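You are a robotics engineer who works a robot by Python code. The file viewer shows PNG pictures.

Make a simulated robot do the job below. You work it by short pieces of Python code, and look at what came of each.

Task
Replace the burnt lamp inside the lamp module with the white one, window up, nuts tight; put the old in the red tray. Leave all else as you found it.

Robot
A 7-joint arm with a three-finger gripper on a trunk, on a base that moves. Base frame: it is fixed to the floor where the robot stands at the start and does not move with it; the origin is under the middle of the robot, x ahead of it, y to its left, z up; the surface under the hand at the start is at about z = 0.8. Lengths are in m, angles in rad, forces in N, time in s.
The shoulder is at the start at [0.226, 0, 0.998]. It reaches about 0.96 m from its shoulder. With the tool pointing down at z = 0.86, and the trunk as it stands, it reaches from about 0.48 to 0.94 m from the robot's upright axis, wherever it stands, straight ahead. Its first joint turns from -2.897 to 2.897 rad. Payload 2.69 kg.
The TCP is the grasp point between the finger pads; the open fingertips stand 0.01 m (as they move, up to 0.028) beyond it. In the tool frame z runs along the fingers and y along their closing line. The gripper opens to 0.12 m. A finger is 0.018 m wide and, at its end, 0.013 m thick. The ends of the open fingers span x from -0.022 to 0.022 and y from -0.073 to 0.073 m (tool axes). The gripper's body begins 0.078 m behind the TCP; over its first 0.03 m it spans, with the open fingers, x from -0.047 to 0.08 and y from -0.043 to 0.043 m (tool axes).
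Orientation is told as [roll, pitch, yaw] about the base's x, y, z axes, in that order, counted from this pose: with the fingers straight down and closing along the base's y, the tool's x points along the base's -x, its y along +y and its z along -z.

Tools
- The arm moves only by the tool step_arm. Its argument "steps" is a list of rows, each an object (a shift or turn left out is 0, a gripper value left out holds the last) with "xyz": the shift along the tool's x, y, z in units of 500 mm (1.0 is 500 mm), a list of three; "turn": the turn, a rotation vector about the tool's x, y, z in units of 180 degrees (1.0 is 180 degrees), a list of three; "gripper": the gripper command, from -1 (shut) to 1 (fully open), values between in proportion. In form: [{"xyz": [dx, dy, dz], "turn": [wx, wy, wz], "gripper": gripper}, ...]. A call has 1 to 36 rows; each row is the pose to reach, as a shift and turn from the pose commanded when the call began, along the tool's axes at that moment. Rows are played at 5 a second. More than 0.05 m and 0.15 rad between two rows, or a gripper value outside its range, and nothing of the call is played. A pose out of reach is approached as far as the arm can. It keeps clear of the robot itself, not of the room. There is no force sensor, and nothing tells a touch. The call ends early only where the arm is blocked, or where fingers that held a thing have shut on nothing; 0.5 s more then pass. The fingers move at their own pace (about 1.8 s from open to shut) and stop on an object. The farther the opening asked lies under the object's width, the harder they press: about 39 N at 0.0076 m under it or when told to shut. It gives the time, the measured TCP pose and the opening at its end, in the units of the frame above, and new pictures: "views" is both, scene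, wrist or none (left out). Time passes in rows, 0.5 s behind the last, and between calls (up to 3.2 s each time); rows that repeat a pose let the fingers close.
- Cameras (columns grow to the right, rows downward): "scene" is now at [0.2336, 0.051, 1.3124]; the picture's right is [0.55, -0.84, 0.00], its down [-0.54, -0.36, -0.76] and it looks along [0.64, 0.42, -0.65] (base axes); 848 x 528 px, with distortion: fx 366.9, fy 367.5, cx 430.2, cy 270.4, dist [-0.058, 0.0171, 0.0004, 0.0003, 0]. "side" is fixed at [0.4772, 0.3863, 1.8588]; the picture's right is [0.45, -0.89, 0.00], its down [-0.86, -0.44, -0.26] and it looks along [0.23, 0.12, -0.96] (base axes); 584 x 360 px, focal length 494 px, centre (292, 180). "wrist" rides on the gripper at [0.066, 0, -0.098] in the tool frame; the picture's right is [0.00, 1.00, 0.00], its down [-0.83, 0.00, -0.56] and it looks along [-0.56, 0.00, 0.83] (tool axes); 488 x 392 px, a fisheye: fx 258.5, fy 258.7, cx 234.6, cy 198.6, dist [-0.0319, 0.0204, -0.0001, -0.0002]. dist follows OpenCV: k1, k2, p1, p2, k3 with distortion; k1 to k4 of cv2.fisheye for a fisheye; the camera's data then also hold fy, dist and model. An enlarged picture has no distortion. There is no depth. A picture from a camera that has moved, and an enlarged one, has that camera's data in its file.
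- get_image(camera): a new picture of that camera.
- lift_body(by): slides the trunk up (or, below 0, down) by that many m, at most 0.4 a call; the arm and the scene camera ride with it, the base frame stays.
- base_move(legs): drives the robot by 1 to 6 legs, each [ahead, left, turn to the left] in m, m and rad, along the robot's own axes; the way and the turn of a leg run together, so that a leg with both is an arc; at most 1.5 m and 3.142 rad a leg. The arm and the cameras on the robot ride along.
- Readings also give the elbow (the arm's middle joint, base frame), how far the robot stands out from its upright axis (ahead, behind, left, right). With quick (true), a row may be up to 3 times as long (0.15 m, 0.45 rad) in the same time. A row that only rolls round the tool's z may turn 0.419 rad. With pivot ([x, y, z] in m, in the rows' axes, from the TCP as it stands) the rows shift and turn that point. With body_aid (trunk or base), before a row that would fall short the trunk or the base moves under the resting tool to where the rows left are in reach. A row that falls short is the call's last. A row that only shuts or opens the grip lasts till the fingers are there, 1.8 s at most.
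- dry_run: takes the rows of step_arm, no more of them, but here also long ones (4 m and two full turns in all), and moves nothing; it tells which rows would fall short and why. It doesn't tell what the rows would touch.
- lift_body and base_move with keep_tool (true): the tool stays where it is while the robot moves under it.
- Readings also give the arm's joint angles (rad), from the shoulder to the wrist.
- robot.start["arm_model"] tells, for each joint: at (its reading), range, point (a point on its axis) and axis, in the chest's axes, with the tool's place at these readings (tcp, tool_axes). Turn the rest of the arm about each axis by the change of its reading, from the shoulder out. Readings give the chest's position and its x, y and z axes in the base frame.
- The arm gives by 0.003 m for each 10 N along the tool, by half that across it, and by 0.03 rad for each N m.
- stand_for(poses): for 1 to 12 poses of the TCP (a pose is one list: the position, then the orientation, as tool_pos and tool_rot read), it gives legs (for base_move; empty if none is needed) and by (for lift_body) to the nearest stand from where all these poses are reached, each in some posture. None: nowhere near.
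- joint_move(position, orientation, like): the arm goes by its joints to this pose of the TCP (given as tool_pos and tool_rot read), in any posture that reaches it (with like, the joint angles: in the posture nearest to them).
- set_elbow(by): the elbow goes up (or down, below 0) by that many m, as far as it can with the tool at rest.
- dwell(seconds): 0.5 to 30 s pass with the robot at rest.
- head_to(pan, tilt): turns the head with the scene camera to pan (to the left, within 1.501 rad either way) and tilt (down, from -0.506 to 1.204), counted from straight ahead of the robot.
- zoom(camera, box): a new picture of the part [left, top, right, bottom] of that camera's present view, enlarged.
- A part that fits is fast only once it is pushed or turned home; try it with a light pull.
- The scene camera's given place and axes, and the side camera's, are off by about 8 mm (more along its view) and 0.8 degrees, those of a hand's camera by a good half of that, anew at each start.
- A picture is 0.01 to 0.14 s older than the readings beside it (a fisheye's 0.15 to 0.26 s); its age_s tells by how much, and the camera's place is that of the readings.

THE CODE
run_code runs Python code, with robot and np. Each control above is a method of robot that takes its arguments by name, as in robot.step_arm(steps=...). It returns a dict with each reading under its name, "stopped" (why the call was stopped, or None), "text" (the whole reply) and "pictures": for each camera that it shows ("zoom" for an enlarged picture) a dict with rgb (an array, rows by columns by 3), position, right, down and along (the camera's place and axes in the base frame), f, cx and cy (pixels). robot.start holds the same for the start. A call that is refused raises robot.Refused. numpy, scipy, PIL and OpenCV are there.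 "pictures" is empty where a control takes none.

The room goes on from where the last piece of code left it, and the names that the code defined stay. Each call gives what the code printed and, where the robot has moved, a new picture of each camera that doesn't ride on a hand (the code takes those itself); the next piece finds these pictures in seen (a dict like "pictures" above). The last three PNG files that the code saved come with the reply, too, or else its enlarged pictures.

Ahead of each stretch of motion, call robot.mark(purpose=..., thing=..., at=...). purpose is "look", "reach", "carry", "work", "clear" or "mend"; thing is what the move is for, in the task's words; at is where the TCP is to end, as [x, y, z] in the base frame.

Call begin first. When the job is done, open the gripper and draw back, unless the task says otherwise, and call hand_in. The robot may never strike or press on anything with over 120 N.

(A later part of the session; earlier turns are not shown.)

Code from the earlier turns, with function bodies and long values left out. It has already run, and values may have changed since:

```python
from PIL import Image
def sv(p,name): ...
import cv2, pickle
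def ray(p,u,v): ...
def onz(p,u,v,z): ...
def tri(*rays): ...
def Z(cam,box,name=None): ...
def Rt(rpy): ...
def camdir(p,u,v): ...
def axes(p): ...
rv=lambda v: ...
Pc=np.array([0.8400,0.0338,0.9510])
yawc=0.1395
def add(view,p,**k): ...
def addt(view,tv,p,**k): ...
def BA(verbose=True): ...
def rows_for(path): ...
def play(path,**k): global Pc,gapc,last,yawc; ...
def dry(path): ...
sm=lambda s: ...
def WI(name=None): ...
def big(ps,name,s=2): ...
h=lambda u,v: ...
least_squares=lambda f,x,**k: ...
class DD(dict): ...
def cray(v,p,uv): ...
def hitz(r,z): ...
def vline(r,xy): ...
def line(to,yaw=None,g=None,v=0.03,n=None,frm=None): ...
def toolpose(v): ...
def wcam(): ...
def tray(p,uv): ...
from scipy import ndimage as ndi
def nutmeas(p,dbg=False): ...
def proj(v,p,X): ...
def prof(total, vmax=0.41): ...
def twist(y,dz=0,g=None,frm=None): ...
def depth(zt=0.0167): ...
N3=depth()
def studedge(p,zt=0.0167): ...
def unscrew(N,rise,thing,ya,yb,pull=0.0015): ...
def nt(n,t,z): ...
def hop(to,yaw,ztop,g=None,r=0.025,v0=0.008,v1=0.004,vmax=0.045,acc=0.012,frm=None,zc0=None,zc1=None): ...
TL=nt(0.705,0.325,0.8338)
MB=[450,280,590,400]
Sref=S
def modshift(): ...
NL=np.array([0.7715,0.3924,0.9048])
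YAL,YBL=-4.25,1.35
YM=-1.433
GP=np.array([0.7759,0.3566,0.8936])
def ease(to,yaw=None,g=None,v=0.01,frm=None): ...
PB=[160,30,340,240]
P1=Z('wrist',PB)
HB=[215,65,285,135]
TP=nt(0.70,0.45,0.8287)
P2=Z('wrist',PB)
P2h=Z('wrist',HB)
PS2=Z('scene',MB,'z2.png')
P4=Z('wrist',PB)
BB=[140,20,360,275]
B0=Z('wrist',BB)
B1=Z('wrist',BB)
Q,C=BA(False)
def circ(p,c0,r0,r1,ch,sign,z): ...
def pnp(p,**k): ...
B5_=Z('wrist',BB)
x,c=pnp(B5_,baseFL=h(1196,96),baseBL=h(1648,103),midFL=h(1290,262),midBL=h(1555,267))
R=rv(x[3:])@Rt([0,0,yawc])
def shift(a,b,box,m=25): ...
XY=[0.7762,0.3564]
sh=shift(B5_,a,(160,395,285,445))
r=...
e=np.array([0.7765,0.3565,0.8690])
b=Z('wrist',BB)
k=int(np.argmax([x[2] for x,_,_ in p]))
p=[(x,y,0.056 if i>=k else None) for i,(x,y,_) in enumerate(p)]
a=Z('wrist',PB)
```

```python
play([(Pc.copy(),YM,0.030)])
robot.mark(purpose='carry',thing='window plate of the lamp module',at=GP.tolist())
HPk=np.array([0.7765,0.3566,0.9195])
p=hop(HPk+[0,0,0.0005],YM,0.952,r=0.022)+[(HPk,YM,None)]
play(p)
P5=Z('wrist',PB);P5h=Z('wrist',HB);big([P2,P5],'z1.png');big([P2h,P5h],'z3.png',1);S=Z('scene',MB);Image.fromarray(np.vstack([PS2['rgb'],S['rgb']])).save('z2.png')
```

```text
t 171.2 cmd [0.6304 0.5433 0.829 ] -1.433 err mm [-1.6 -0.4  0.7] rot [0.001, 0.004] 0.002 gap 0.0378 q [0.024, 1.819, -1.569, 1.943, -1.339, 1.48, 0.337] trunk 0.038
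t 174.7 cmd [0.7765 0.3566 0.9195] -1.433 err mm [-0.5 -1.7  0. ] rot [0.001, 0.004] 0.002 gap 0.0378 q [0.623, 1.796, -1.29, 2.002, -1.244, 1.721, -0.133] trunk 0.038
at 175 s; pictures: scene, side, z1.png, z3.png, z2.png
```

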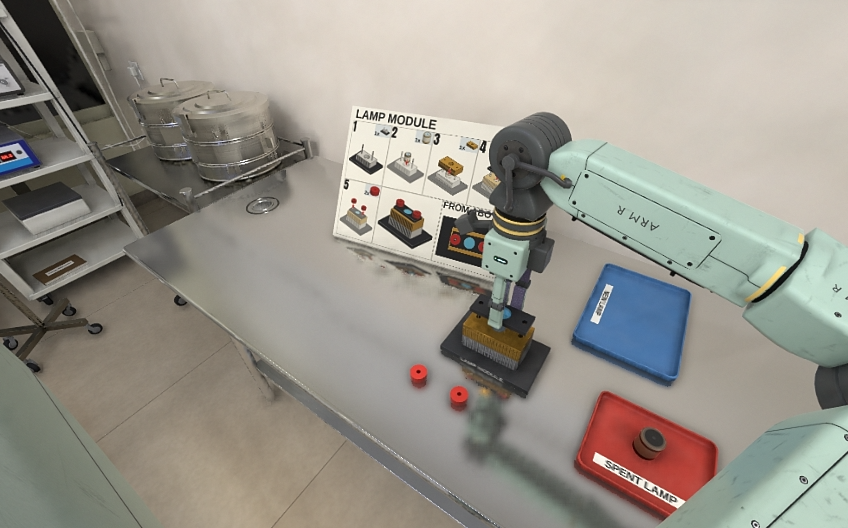

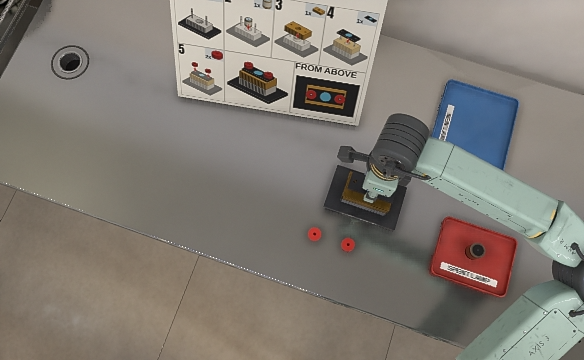

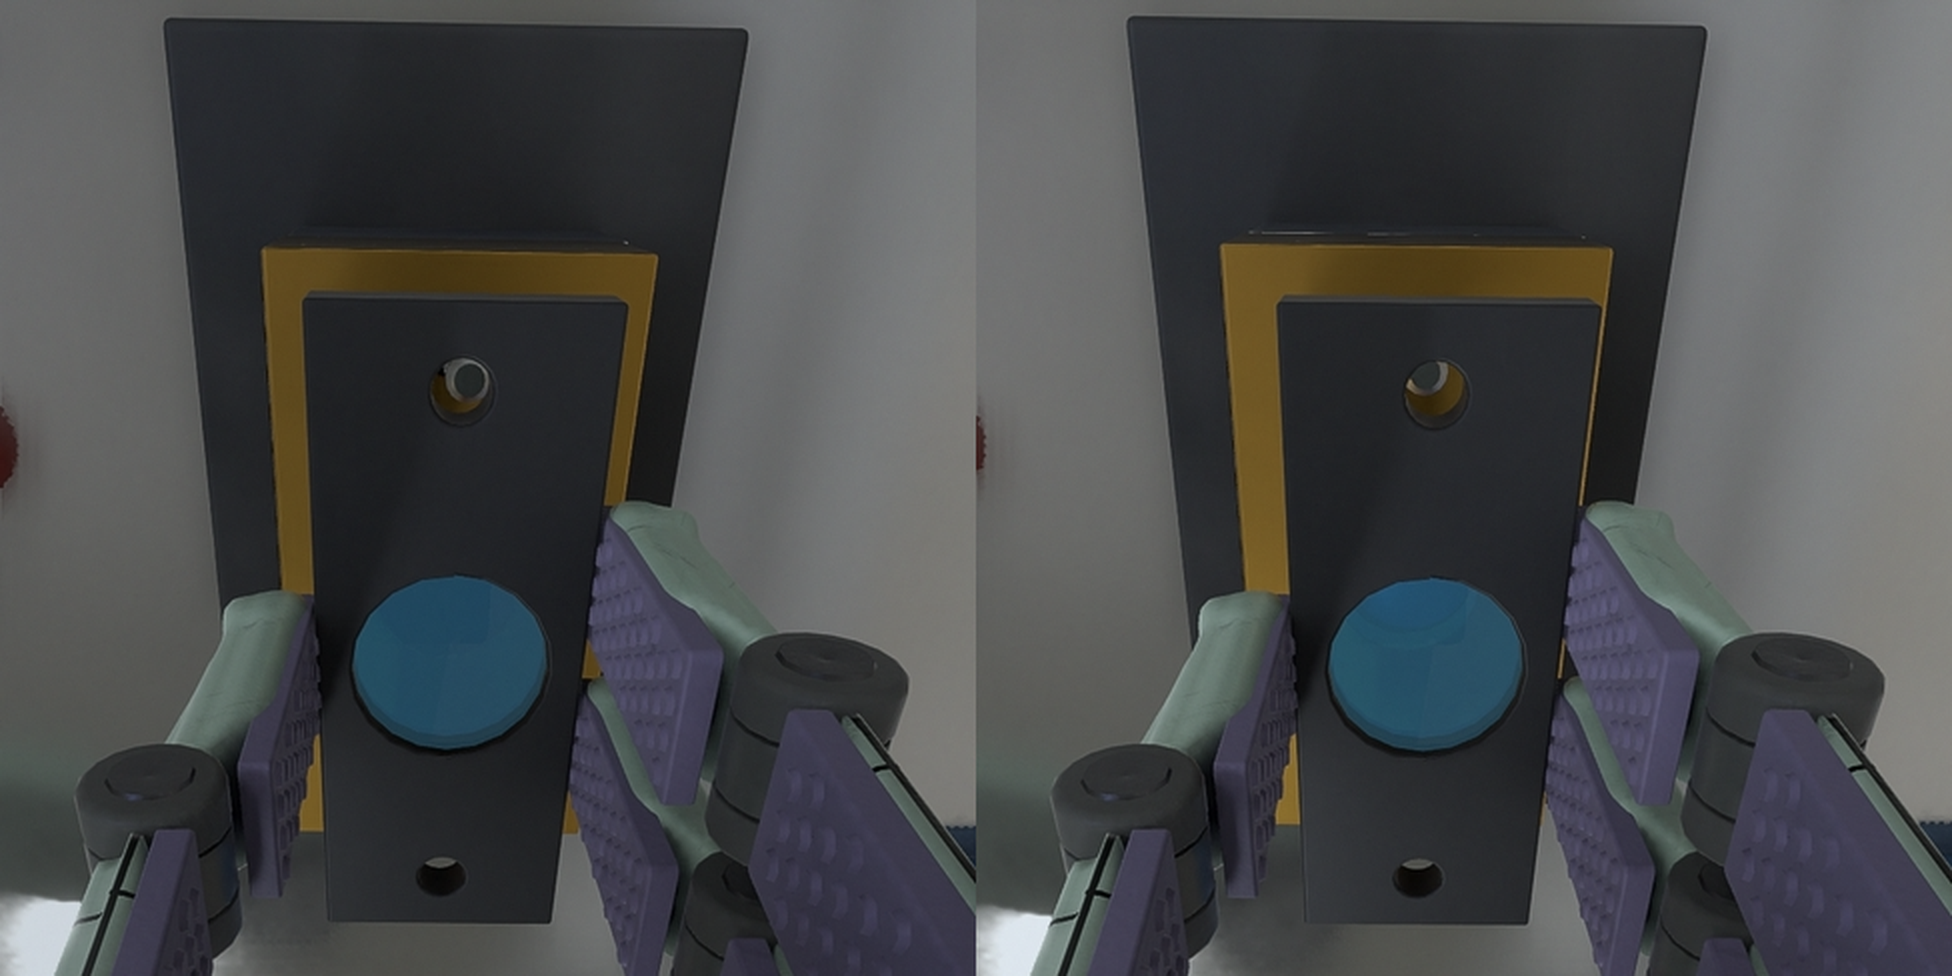

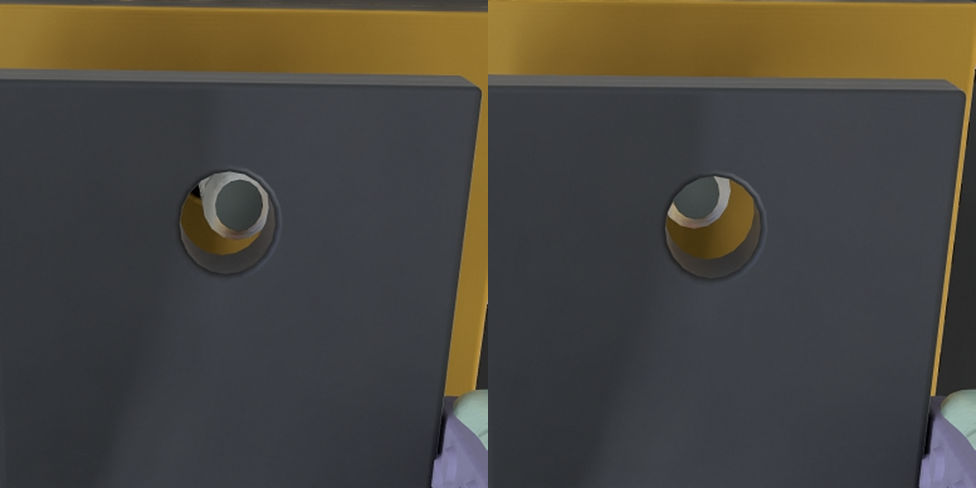

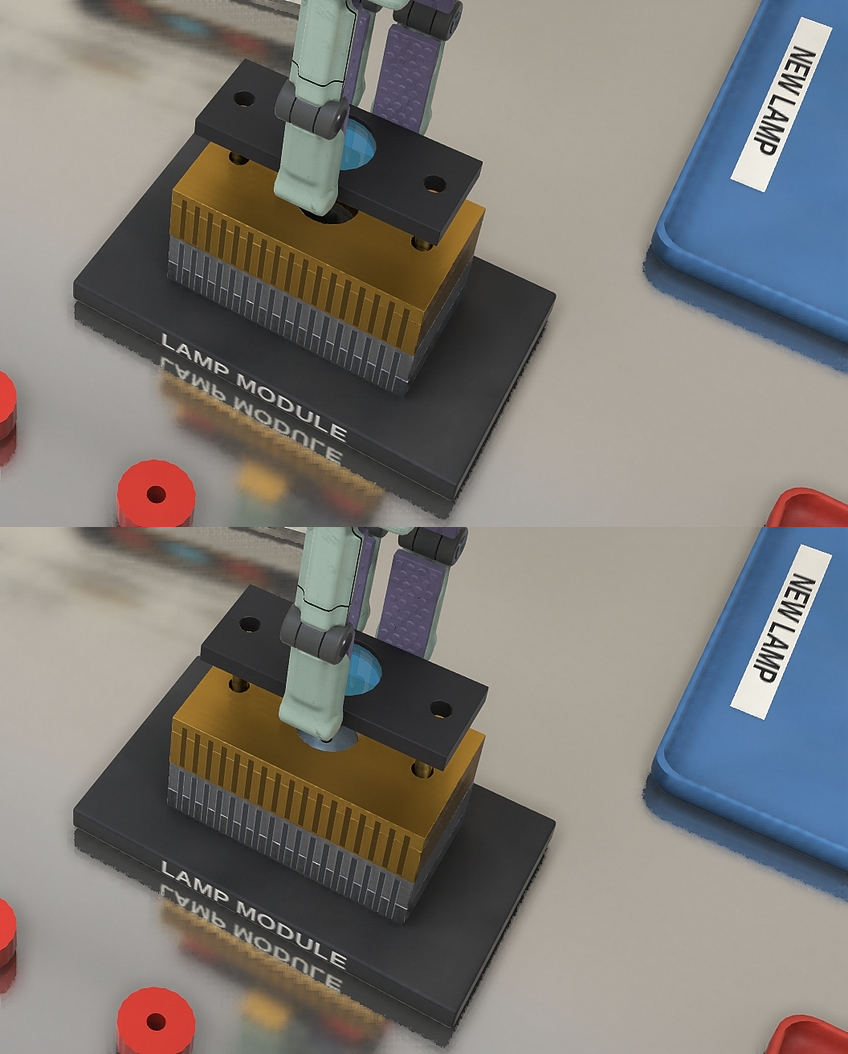

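```python
zt=0.0213
a=hitz(tray(P5h,(716-488,226)),zt);s=hitz(tray(P5h,(696.5-488,194)),Pc[2]-0.8863);b=hitz(tray(P5,h(1417.5,878)),zt)
print(a,s,b,np.linalg.norm(a-b))
x,c=pnp(P5,baseFL=h(1126,16),baseBL=h(1708,27),stL=h(1426,375));print(x,c)
R=rv(x[3:])@Rt([0,0,yawc]);p=Pc+x[:3]
eL=(p+R@a-Q['stL'])[:2];eR=(p+R@b-Q['stR'])[:2];print(eL*1000,eR*1000,(Rt([0,0,yawc])@(a-s))[:2]*1000)
XY=Pc[:2]-(eL+eR)/2;print(XY)
assert np.linalg.norm(XY-Pc[:2])<0.002 and np.linalg.norm(eL-eR)<0.001
r=play([(np.array([*XY,0.9185]),YM,None),(np.array([*XY,0.916]),YM,None),(np.array([*XY,0.9125]),YM,None),(np.array([*XY,0.910]),YM,None)])
a=Z('wrist',PB);sh=shift(P5,a,(170,280,275,385));print(sh)
if abs(r['tool_pos'][2]-Pc[2])<0.002 and abs(sh[0])+abs(sh[1])<=1:
    r=play(ease([*XY,0.8937],v=0.006))
b=Z('wrist',PB);big([P1,b],'z1.png');S=Z('scene',MB,'z2.png')
```

```text
[0.0373 0.0001 0.0213] [ 0.0376 -0.001   0.0332] [-0.0366 -0.0004  0.0213] 0.07386454478806113
[ 0.001  -0.001  -0.0018 -0.0003 -0.0007  0.0036] 0.29815109280761076
[ 1.2413 -0.2781] [ 1.1533 -0.4024] [ 1.1181 -0.1662]
[0.7753 0.3569]
t 175.8 cmd [0.7753 0.3569 0.91  ] -1.433 err mm [ 2.1  0.2 -0.6] rot [-0.001, 0.002] 0.002 gap 0.0378 q [0.62, 1.785, -1.307, 2.014, -1.26, 1.707, -0.126] trunk 0.038
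(0, 0, 0.99)
t 177.1 cmd [0.7753 0.3569 0.8937] -1.433 err mm [ 0.3 -1.   1.2] rot [0.001, 0.002] 0.002 gap 0.0378 q [0.621, 1.768, -1.335, 2.03, -1.286, 1.688, -0.12] trunk 0.038
at 177 s; pictures: scene, side, z1.png, z2.png
```

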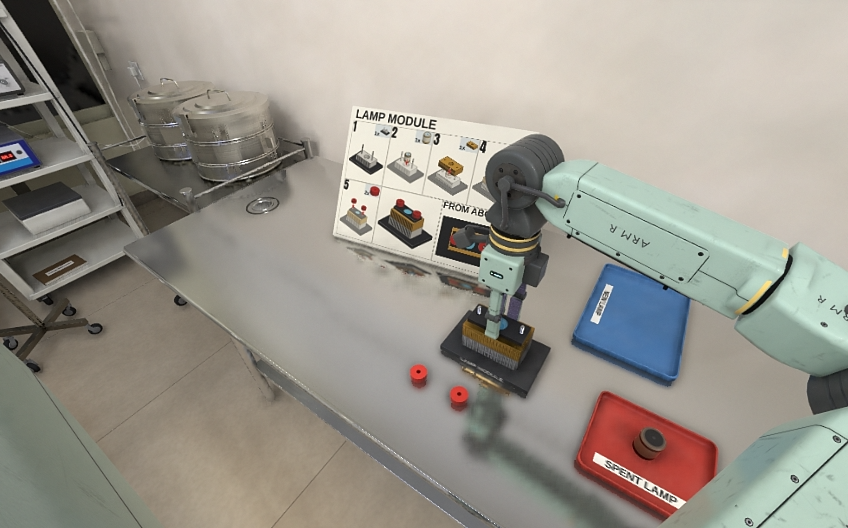

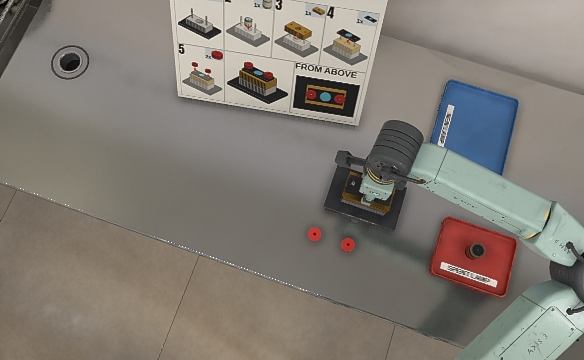

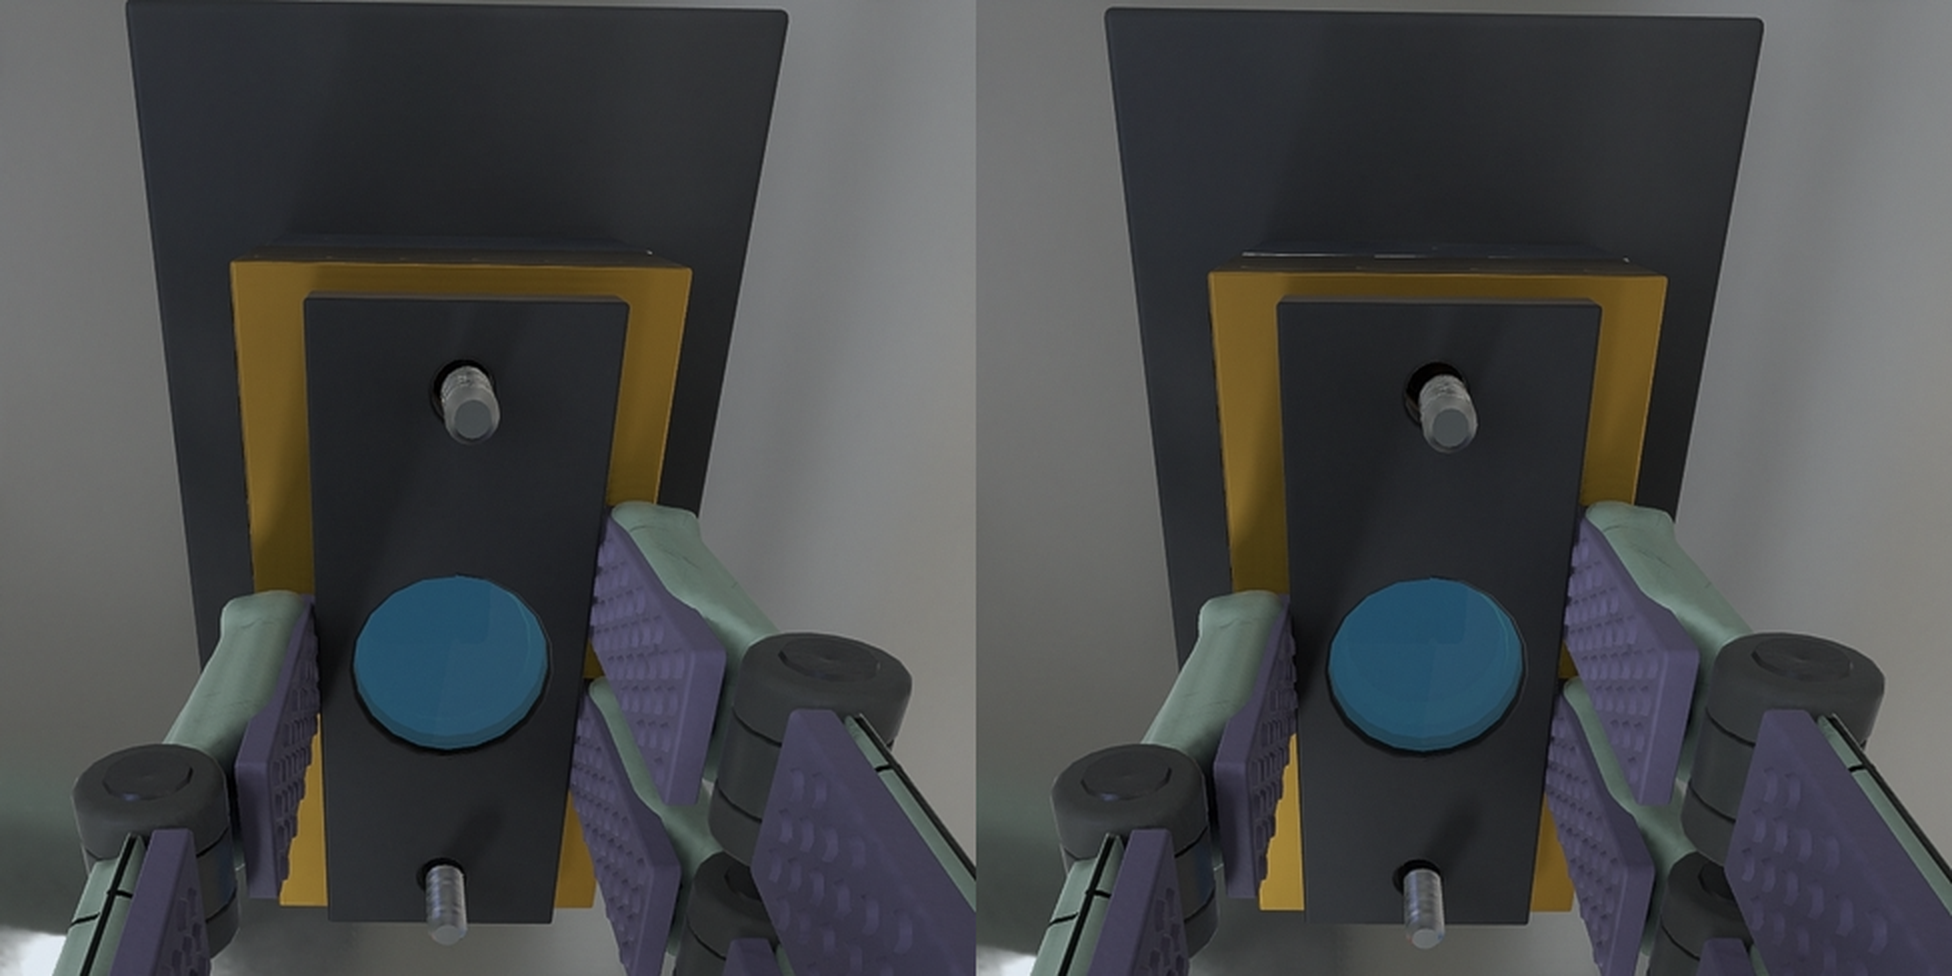

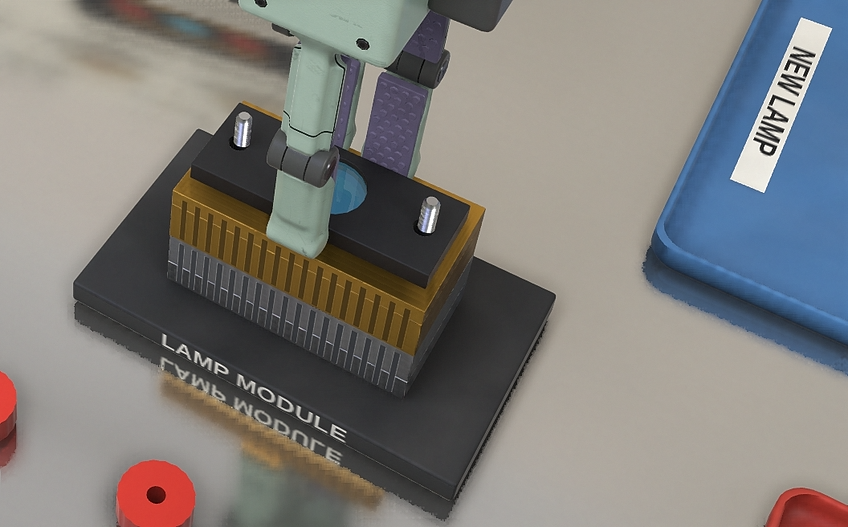

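```python
robot.mark(purpose='clear',thing='window plate of the lamp module',at=Pc.tolist())
play([(Pc.copy(),YM,0.052)])
robot.mark(purpose='reach',thing='left nut',at=TL.tolist())
p=hop(TL,-0.1,0.945,r=0.022);k=int(np.argmax([x[2] for x,_,_ in p]));p=[(x,y,0.044 if i>=k else None) for i,(x,y,_) in enumerate(p)]
play(p)
a=depth();c=nutmeas(a)[0];assert np.hypot(*(c-[242,262]))<28
play([(Pc.copy(),yawc,0.0)])
b=depth()
HN_=np.array([NL[0],NL[1],0.9225])
robot.mark(purpose='carry',thing='left nut',at=[NL[0],NL[1],0.908])
play(hop(HN_+[0,0,0.0005],YBL,0.952,r=0.022)+[(HN_,YBL,None)])
c=depth();big([a,b,c],'z3.png',1)
A9=Z('wrist',[140,0,320,130]);B9=Z('wrist',[150,60,320,215]);big([A9,B9],'z1.png');S=Z('scene',[445,270,545,360],'z2.png')
```

```text
t 177.9 cmd [0.7753 0.3569 0.8937] -1.433 err mm [-0.1 -1.2  0.1] rot [0.001, 0.002] 0.0 gap 0.052 q [0.621, 1.768, -1.337, 2.03, -1.288, 1.686, -0.12] trunk 0.038
t 182.0 cmd [0.6528 0.4202 0.8316] -0.1 err mm [-1.  -1.2 -0.9] rot [-0.002, 0.0] -0.003 gap 0.0441 q [0.386, 1.709, -1.431, 2.246, -1.377, 1.593, -1.026] trunk 0.038
hole [238.4705 249.0229] dia [77.2 85.7] xy [ 1.18 -0.01] stud [-0.01 -0.06  0.05] area 4412
t 183.0 cmd [0.6528 0.4202 0.8316] -0.1 err mm [-1.1 -1.2 -0.9] rot [-0.002, 0.0] -0.003 gap 0.0257 q [0.386, 1.709, -1.431, 2.246, -1.377, 1.593, -1.026] trunk 0.038
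hole [240.4152 261.559 ] dia [77.7 86.6] xy [0.11 0.17] stud [-0.01 -0.08  0.07] area 4580
t 187.1 cmd [0.7715 0.3924 0.9225] 1.35 err mm [-1.2 -0.7 -0.4] rot [0.001, 0.0] 0.0 gap 0.0257 q [0.501, 1.768, -1.278, 1.943, -1.274, 1.766, -2.854] trunk 0.038
hole [240.9075 262.5409] dia [77.7 86.6] xy [0.02 0.21] stud [-0.01 -0.05 -0.86] area 2956
at 187 s; pictures: scene, side, z3.png, z1.png, z2.png
```

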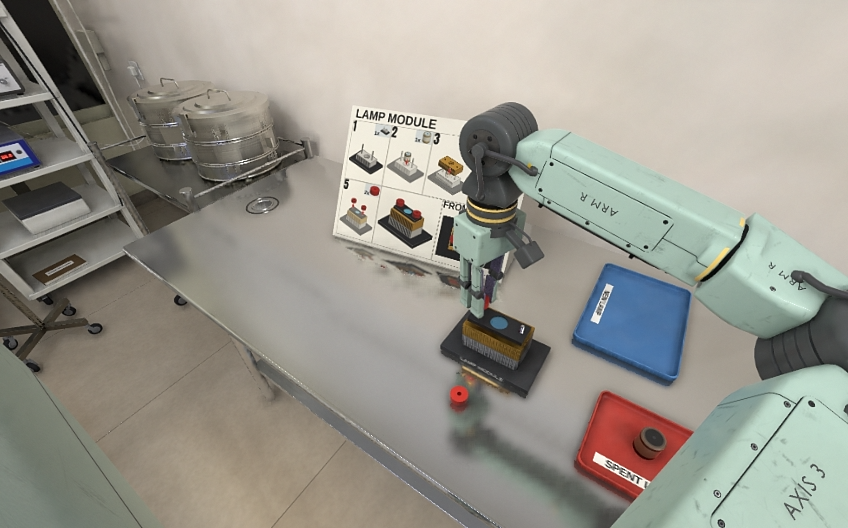

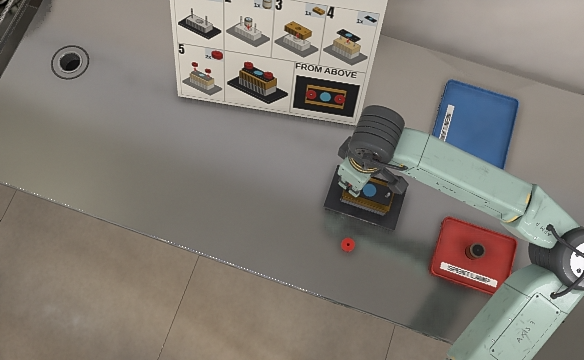

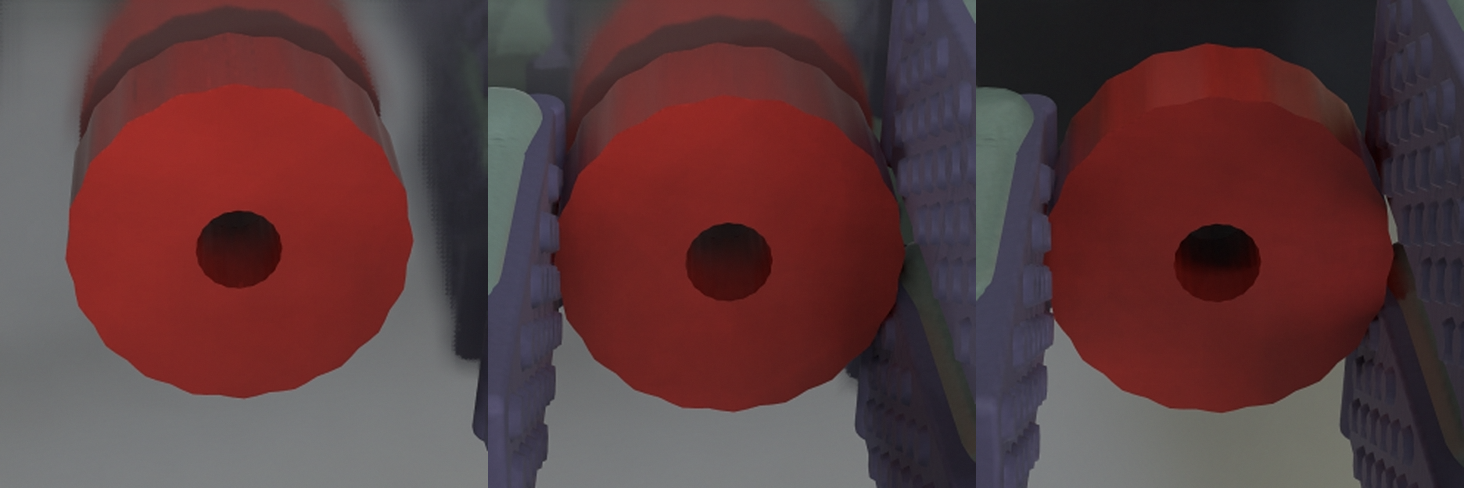

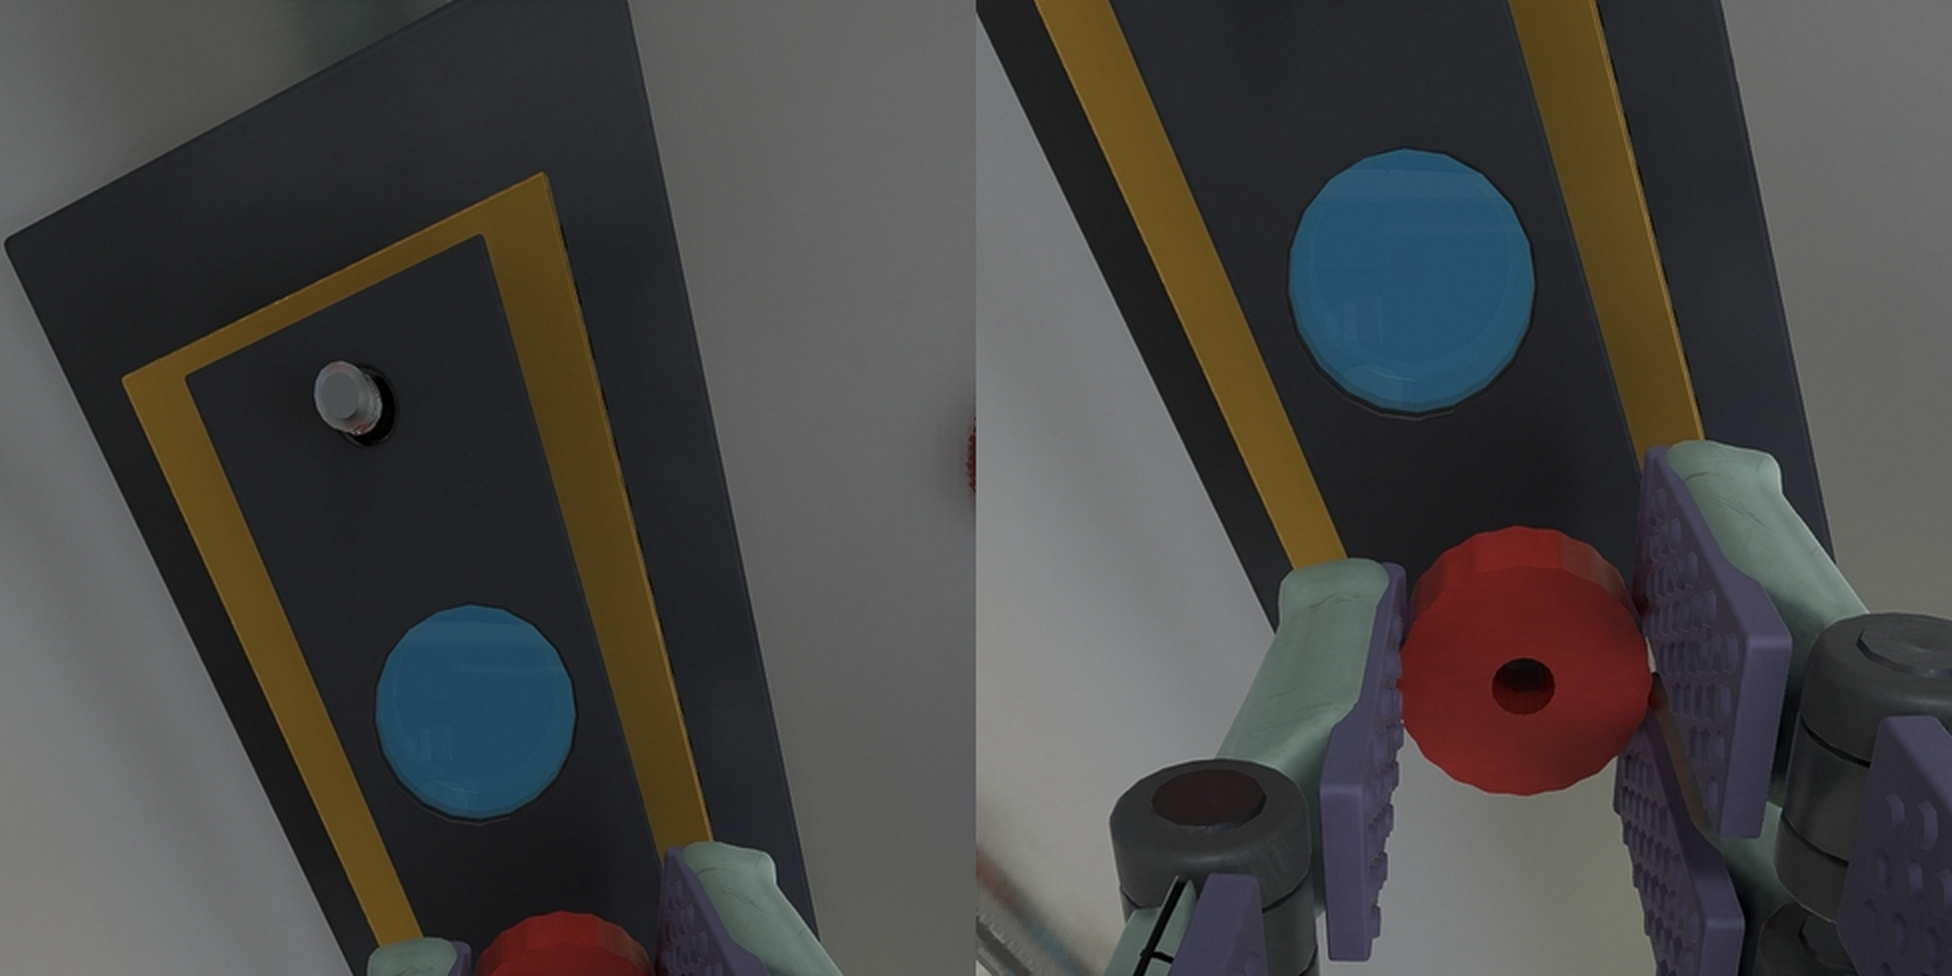

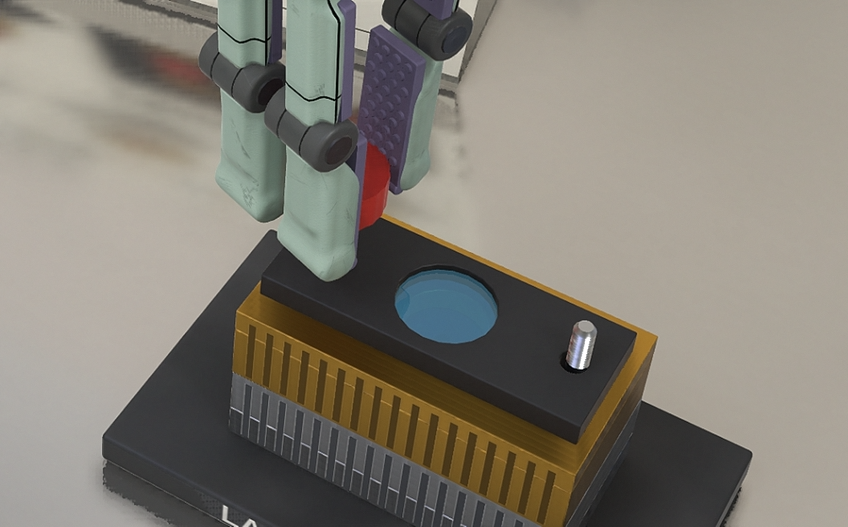

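```python
A10=Z('wrist',[130,0,330,60]);big([A10],'z1.png')
s=hitz(tray(A9,h(339,396)),Pc[2]-0.8862);print((Q['stR']-Rt([0,0,yawc])@s-Pc)*1000)
```

```text
[-0.8973 -0.6161 -0.0514]
at 187 s; pictures: z1.png
```

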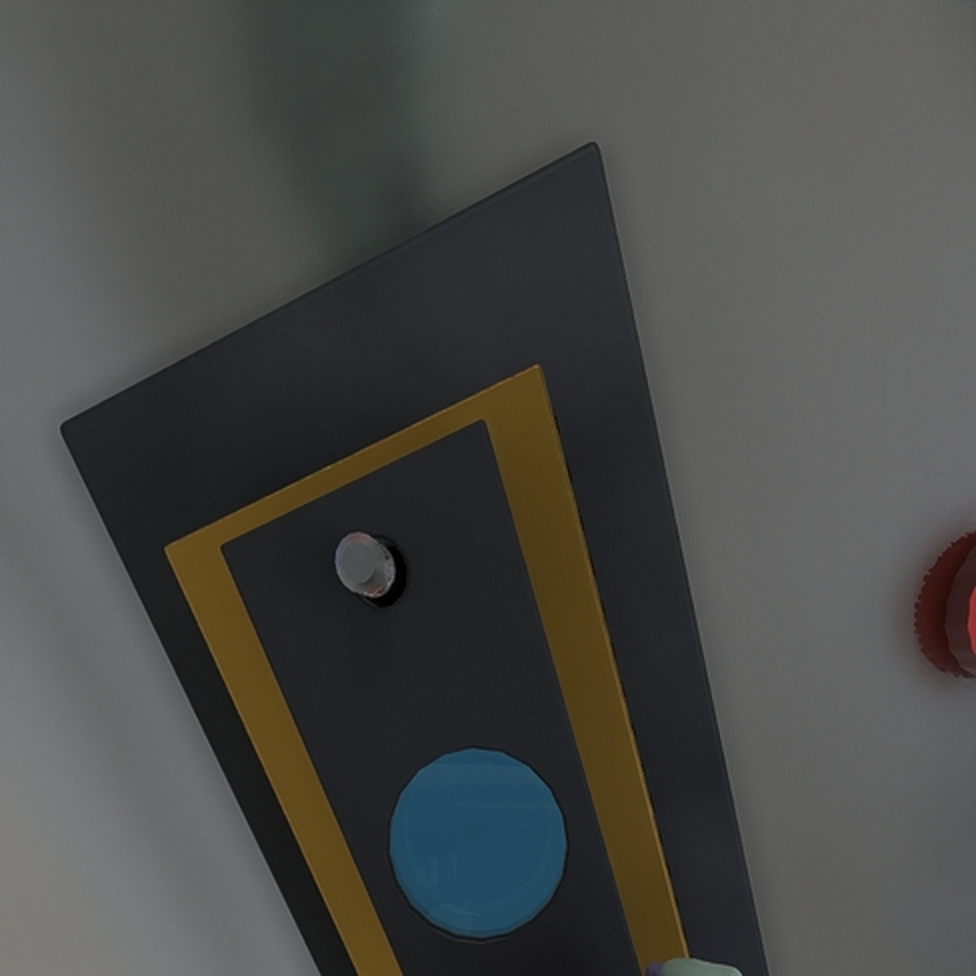

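```python
x,c=pnp(A10,baseBR=h(59,428),baseFR=h(597,140),stR=h(357,564));print(x,c)
R=rv(x[3:])@Rt([0,0,yawc]);p=Pc+x[:3]
e=(p+R@np.array([0,0.0002,0.03])-Q['stL'])[:2];print(e*1000)
assert np.linalg.norm(e)<0.002
XY=Pc[:2]-e*0.8
play([(np.array([*XY,z]),yawc,None) for z in (0.9215,0.9185,0.9145,0.9105,0.908,0.9073)])
a=depth();print(studedge(a));big([a],'z1.png',1);S=Z('scene',[445,270,545,360],'z2.png')
```

```text
[-0.0008 -0.0007 -0.0003  0.0004 -0.0024  0.0014] 2.387396027801008
[-0.5571 -0.9892]
t 188.4 cmd [0.7719 0.3932 0.9073] 1.35 err mm [0.4 0.3 1.7] rot [0.001, 0.0] 0.0 gap 0.0257 q [0.501, 1.751, -1.3, 1.953, -1.299, 1.749, -2.85] trunk 0.038
hole [241.1303 262.6344] dia [77.2 86.3] xy [0.02 0.23] stud [0.02 0.15 4.5 ] area 1087
5.534058111589108
at 188 s; pictures: scene, side, z1.png, z2.png
```

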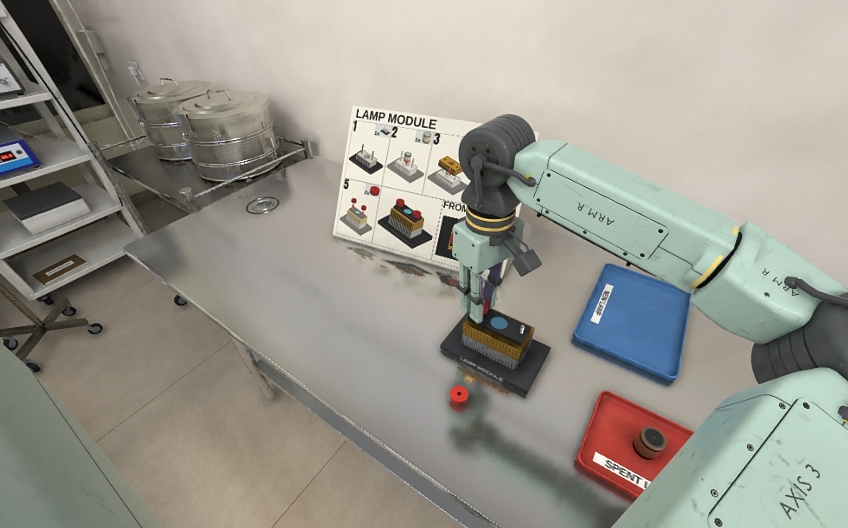

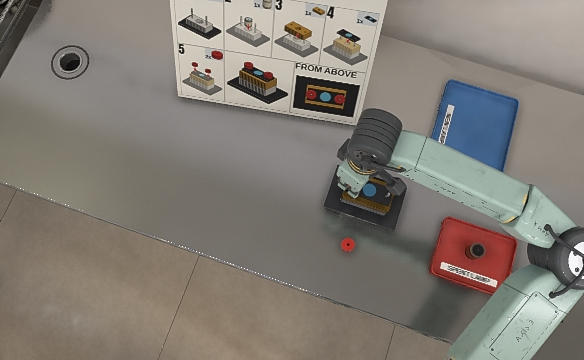

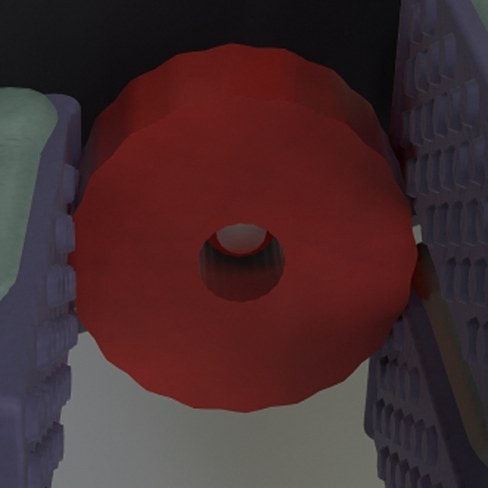

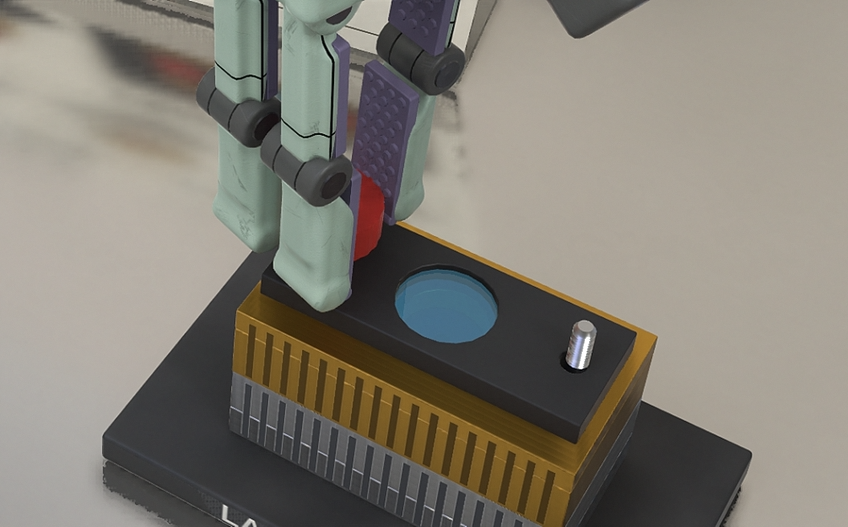

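```python
NL2=np.array([0.7716,0.3927,0.9048])
robot.mark(purpose='work',thing='left nut',at=[NL2[0],NL2[1],0.907])
p0=Pc.copy();p1=np.array([NL2[0],NL2[1],0.907])
play([(p0+(p1-p0)*s,yawc+(YAL-yawc)*s,None) for s in prof(YAL-yawc)])
b=depth();print(studedge(b));big([a,b],'z1.png',1);S=Z('scene',[445,270,545,360],'z2.png')
```

```text
t 192.0 cmd [0.7716 0.3927 0.907 ] -4.25 err mm [0.6 0.3 0.8] rot [-0.002, 0.002] -0.0 gap 0.0257 q [0.543, 1.937, -1.421, 1.96, -1.182, 1.564, 2.69] trunk 0.038
hole [240.699  262.7067] dia [77.2 86.4] xy [0.01 0.2 ] stud [-0.  -0.   3.6] area 1566
3.954215850866069
at 192 s; pictures: scene, side, z1.png, z2.png
```

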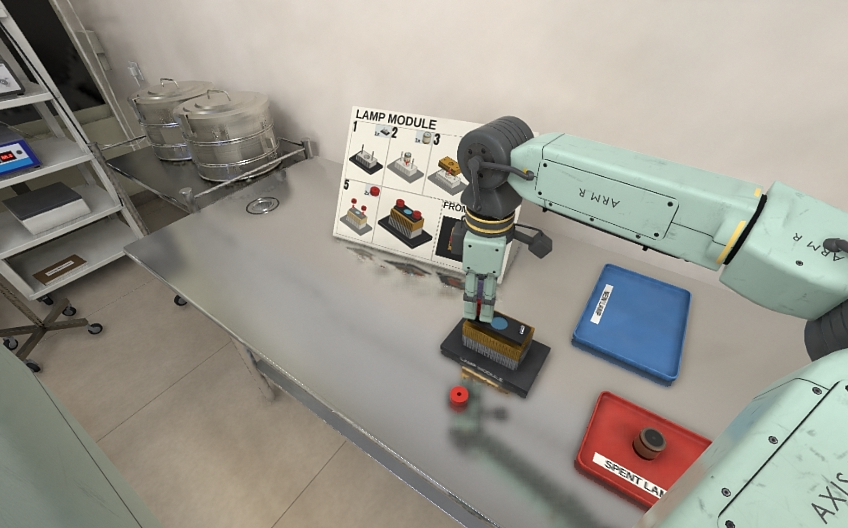

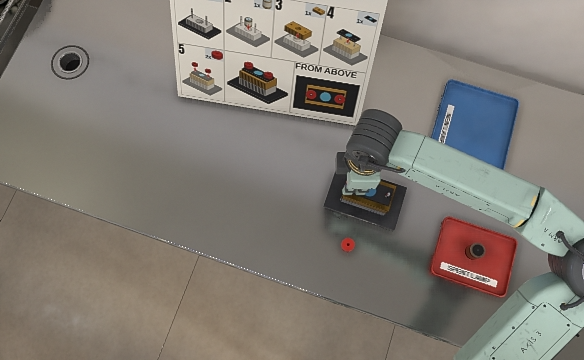

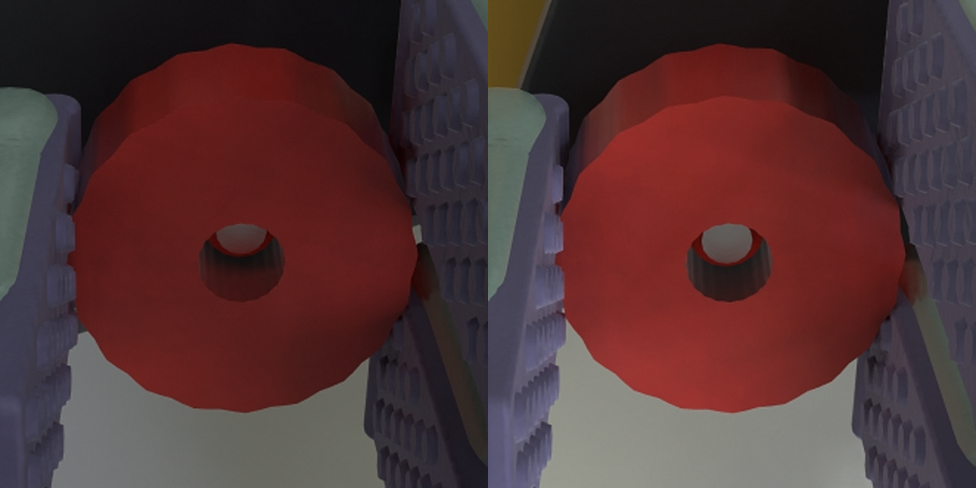

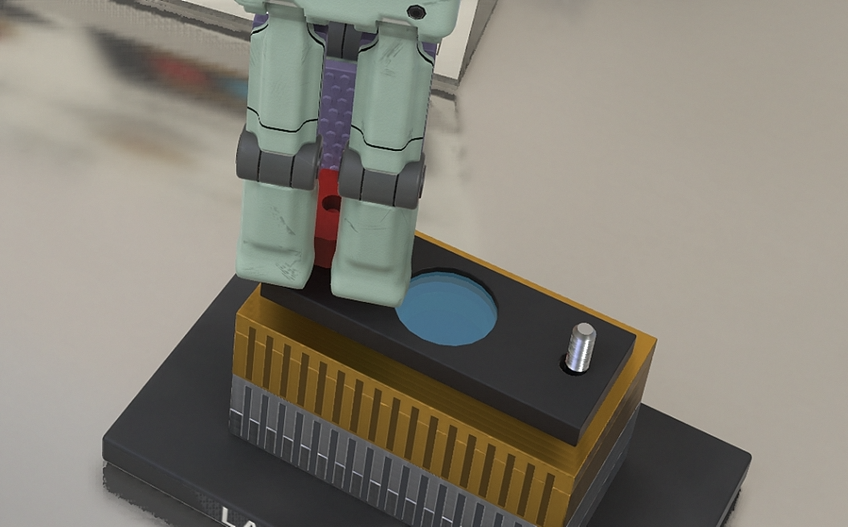

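```python
def screw(N,rise,thing,yb,ya,push=0.0003):
    z=N+[0,0,rise];dz=(ya-yb)/2/np.pi*0.001
    robot.mark(purpose='work',thing=thing,at=(z+[0,0,dz-push]).tolist())
    p=[(Pc.copy(),yawc,0.038)]+twist(yb,z[2]-Pc[2],0.038)
    p+=[(z,yb,0.0)]+twist(ya,dz-push,0.0,frm=(z,yb))
    play(p);q=depth();print('edge depth',round(studedge(q),2),'expected',round(0.82+(rise+dz)*1000,2))
    return rise+dz,q
rise=0.00313;ims=[]
for i in range(3):
    rise,q=screw(NL2,rise,'left nut',YBL,YAL);ims.append(q)
    if abs(studedge(q)-0.82-rise*1000)>0.25: break
big(ims,'z1.png',1);d,q=modshift();print(rise)
```

```text
t 200.6 cmd [0.7716 0.3927 0.9067] -4.25 err mm [ 0.8 -0.7 -0.2] rot [-0.005, 0.0] -0.003 gap 0.0264 q [0.548, 1.937, -1.424, 1.962, -1.182, 1.559, 2.691] trunk 0.038
hole [242.1515 275.5702] dia [78.3 85.4] xy [-1.1   0.35] stud [0.   0.01 3.  ] area 1774
edge depth 3.03 expected 3.06
t 209.2 cmd [0.7716 0.3927 0.9058] -4.25 err mm [ 0.5 -0.1  1. ] rot [-0.003, 0.001] -0.007 gap 0.026 q [0.541, 1.915, -1.412, 1.96, -1.196, 1.581, 2.705] trunk 0.038
hole [242.0385 275.6862] dia [77.6 85.9] xy [-1.11  0.34] stud [0.   0.01 2.19] area 1827
edge depth 2.14 expected 2.17
t 217.5 cmd [0.7716 0.3927 0.905 ] -4.25 err mm [ 0.2 -0.3  1.5] rot [0.0, 0.004] -0.001 gap 0.026 q [0.545, 1.951, -1.436, 1.962, -1.173, 1.548, 2.686] trunk 0.038
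hole [237.6016 272.1666] dia [77.6 86.1] xy [-0.81 -0.01] stud [0.   0.01 1.28] area 1850
edge depth 1.27 expected 1.28
module shift px -1 -1 0.94
0.00045619695605615825
at 217 s; pictures: scene, side, z1.png
```

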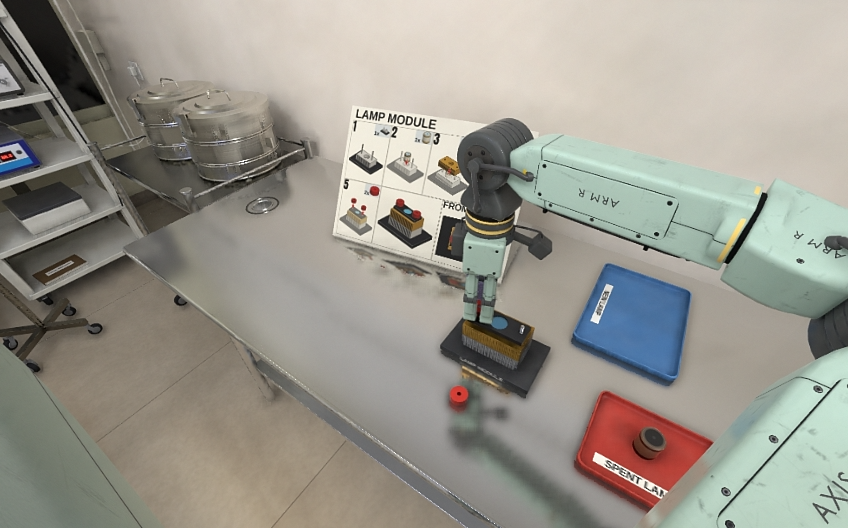

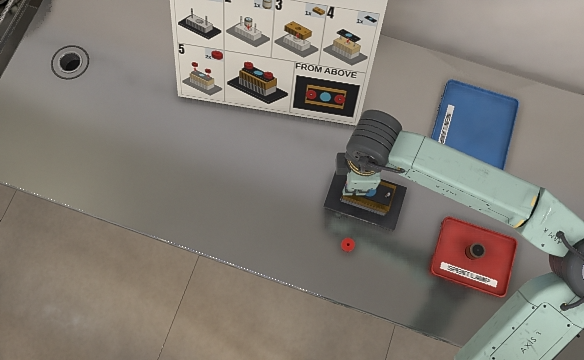

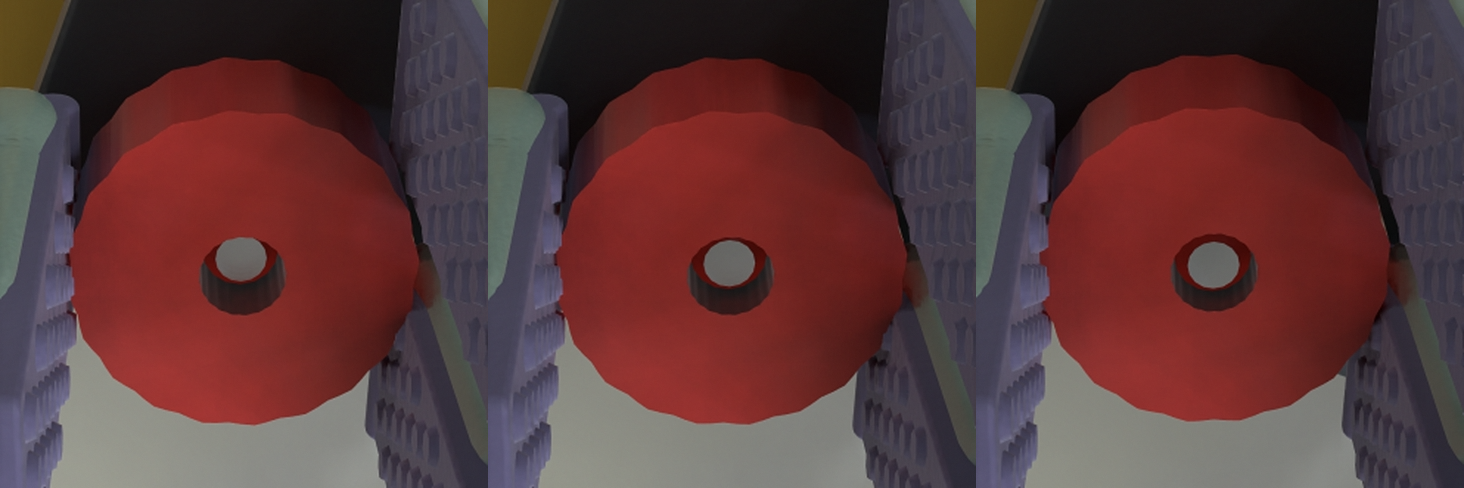

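```python
def phase(p,K=None):
    c=nutmeas(p)[0];X=hitz(tray(p,c),0.0167);o,Rc=wcam();im=p['rgb'].astype(float);f=ndi.gaussian_filter((im[...,0]-im[...,1])/(im.sum(2)+30),0.7)
    th=np.radians(np.arange(108,252,0.5));rr=np.arange(0.0125,0.0146,0.00001);out=[]
    for a in th:
        P=X+np.outer(rr,[np.cos(a),np.sin(a),0]);q=(P-o)@Rc;u=p['cx']+p['f']*q[:,0]/q[:,2];v=p['cy']+p['f']*q[:,1]/q[:,2]
        val=ndi.map_coordinates(f,[v,u],order=1);out.append(rr[np.argmax(val<(val[:20].mean()+val[-20:].mean())/2)])
    r=np.array(out);r-=np.polyval(np.polyfit(th,r,4),th)
    if K is None: return [(k,round(abs((r*np.exp(1j*k*th)).mean())*1e6,1)) for k in range(16,27)]
    z=(r*np.exp(1j*K*th)).mean();return np.angle(z)/K
print(phase(ims[-1]),phase(N3))
def modrot():
    q=Z('scene',MB);return shift(Sref,q,(60,255,130,310),20),shift(Sref,q,(420,450,500,500),20),shift(Sref,q,(520,270,575,330),20)
z=NL2+[0,0,0.0005];yb=-0.3
robot.mark(purpose='work',thing='left nut',at=NL2.tolist())
play([(Pc.copy(),yawc,0.038)]+twist(yb,z[2]-Pc[2],0.038)+[(z,yb,0.0)])
q0=depth();print(phase(q0,20))
play(twist(yb-2.55,-0.0004,0.0))
q1=depth();print(phase(q1,20),modrot());big([q0,q1],'z1.png',1)
```

```text
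[(16, np.float64(11.9)), (17, np.float64(9.5)), (18, np.float64(14.5)), (19, np.float64(47.2)), (20, np.float64(64.2)), (21, np.float64(51.2)), (22, np.float64(18.3)), (23, np.float64(9.0)), (24, np.float64(13.8)), (25, np.float64(1.8)), (26, np.float64(9.1))] [(16, np.float64(17.3)), (17, np.float64(12.6)), (18, np.float64(12.7)), (19, np.float64(46.1)), (20, np.float64(64.2)), (21, np.float64(52.6)), (22, np.float64(20.4)), (23, np.float64(10.4)), (24, np.float64(15.8)), (25, np.float64(4.5)), (26, np.float64(10.5))]
t 221.6 cmd [0.7716 0.3927 0.9053] -0.3 err mm [-0.6 -0.4 -0.8] rot [-0.001, 0.002] 0.0 gap 0.026 q [0.503, 1.744, -1.306, 1.96, -1.306, 1.745, -1.199] trunk 0.038
hole [243.8138 262.5338] dia [77.9 86.8] xy [0.03 0.44] stud [-0.   -0.    1.27] area 1868
-0.006136199187633345
t 223.8 cmd [0.7716 0.3927 0.9049] -2.85 err mm [-1.1  0.6 -0.9] rot [-0.003, 0.003] 0.002 gap 0.026 q [0.541, 1.908, -1.408, 1.963, -1.199, 1.581, 1.299] trunk 0.038
hole [243.6268 262.4103] dia [78.  86.7] xy [0.04 0.42] stud [-0.   -0.    0.86] area 1874
-0.00393602711442215 ((0, -1, 1.0), (1, -1, 0.99), (1, -1, 1.0))
at 224 s; pictures: scene, side, z1.png
```

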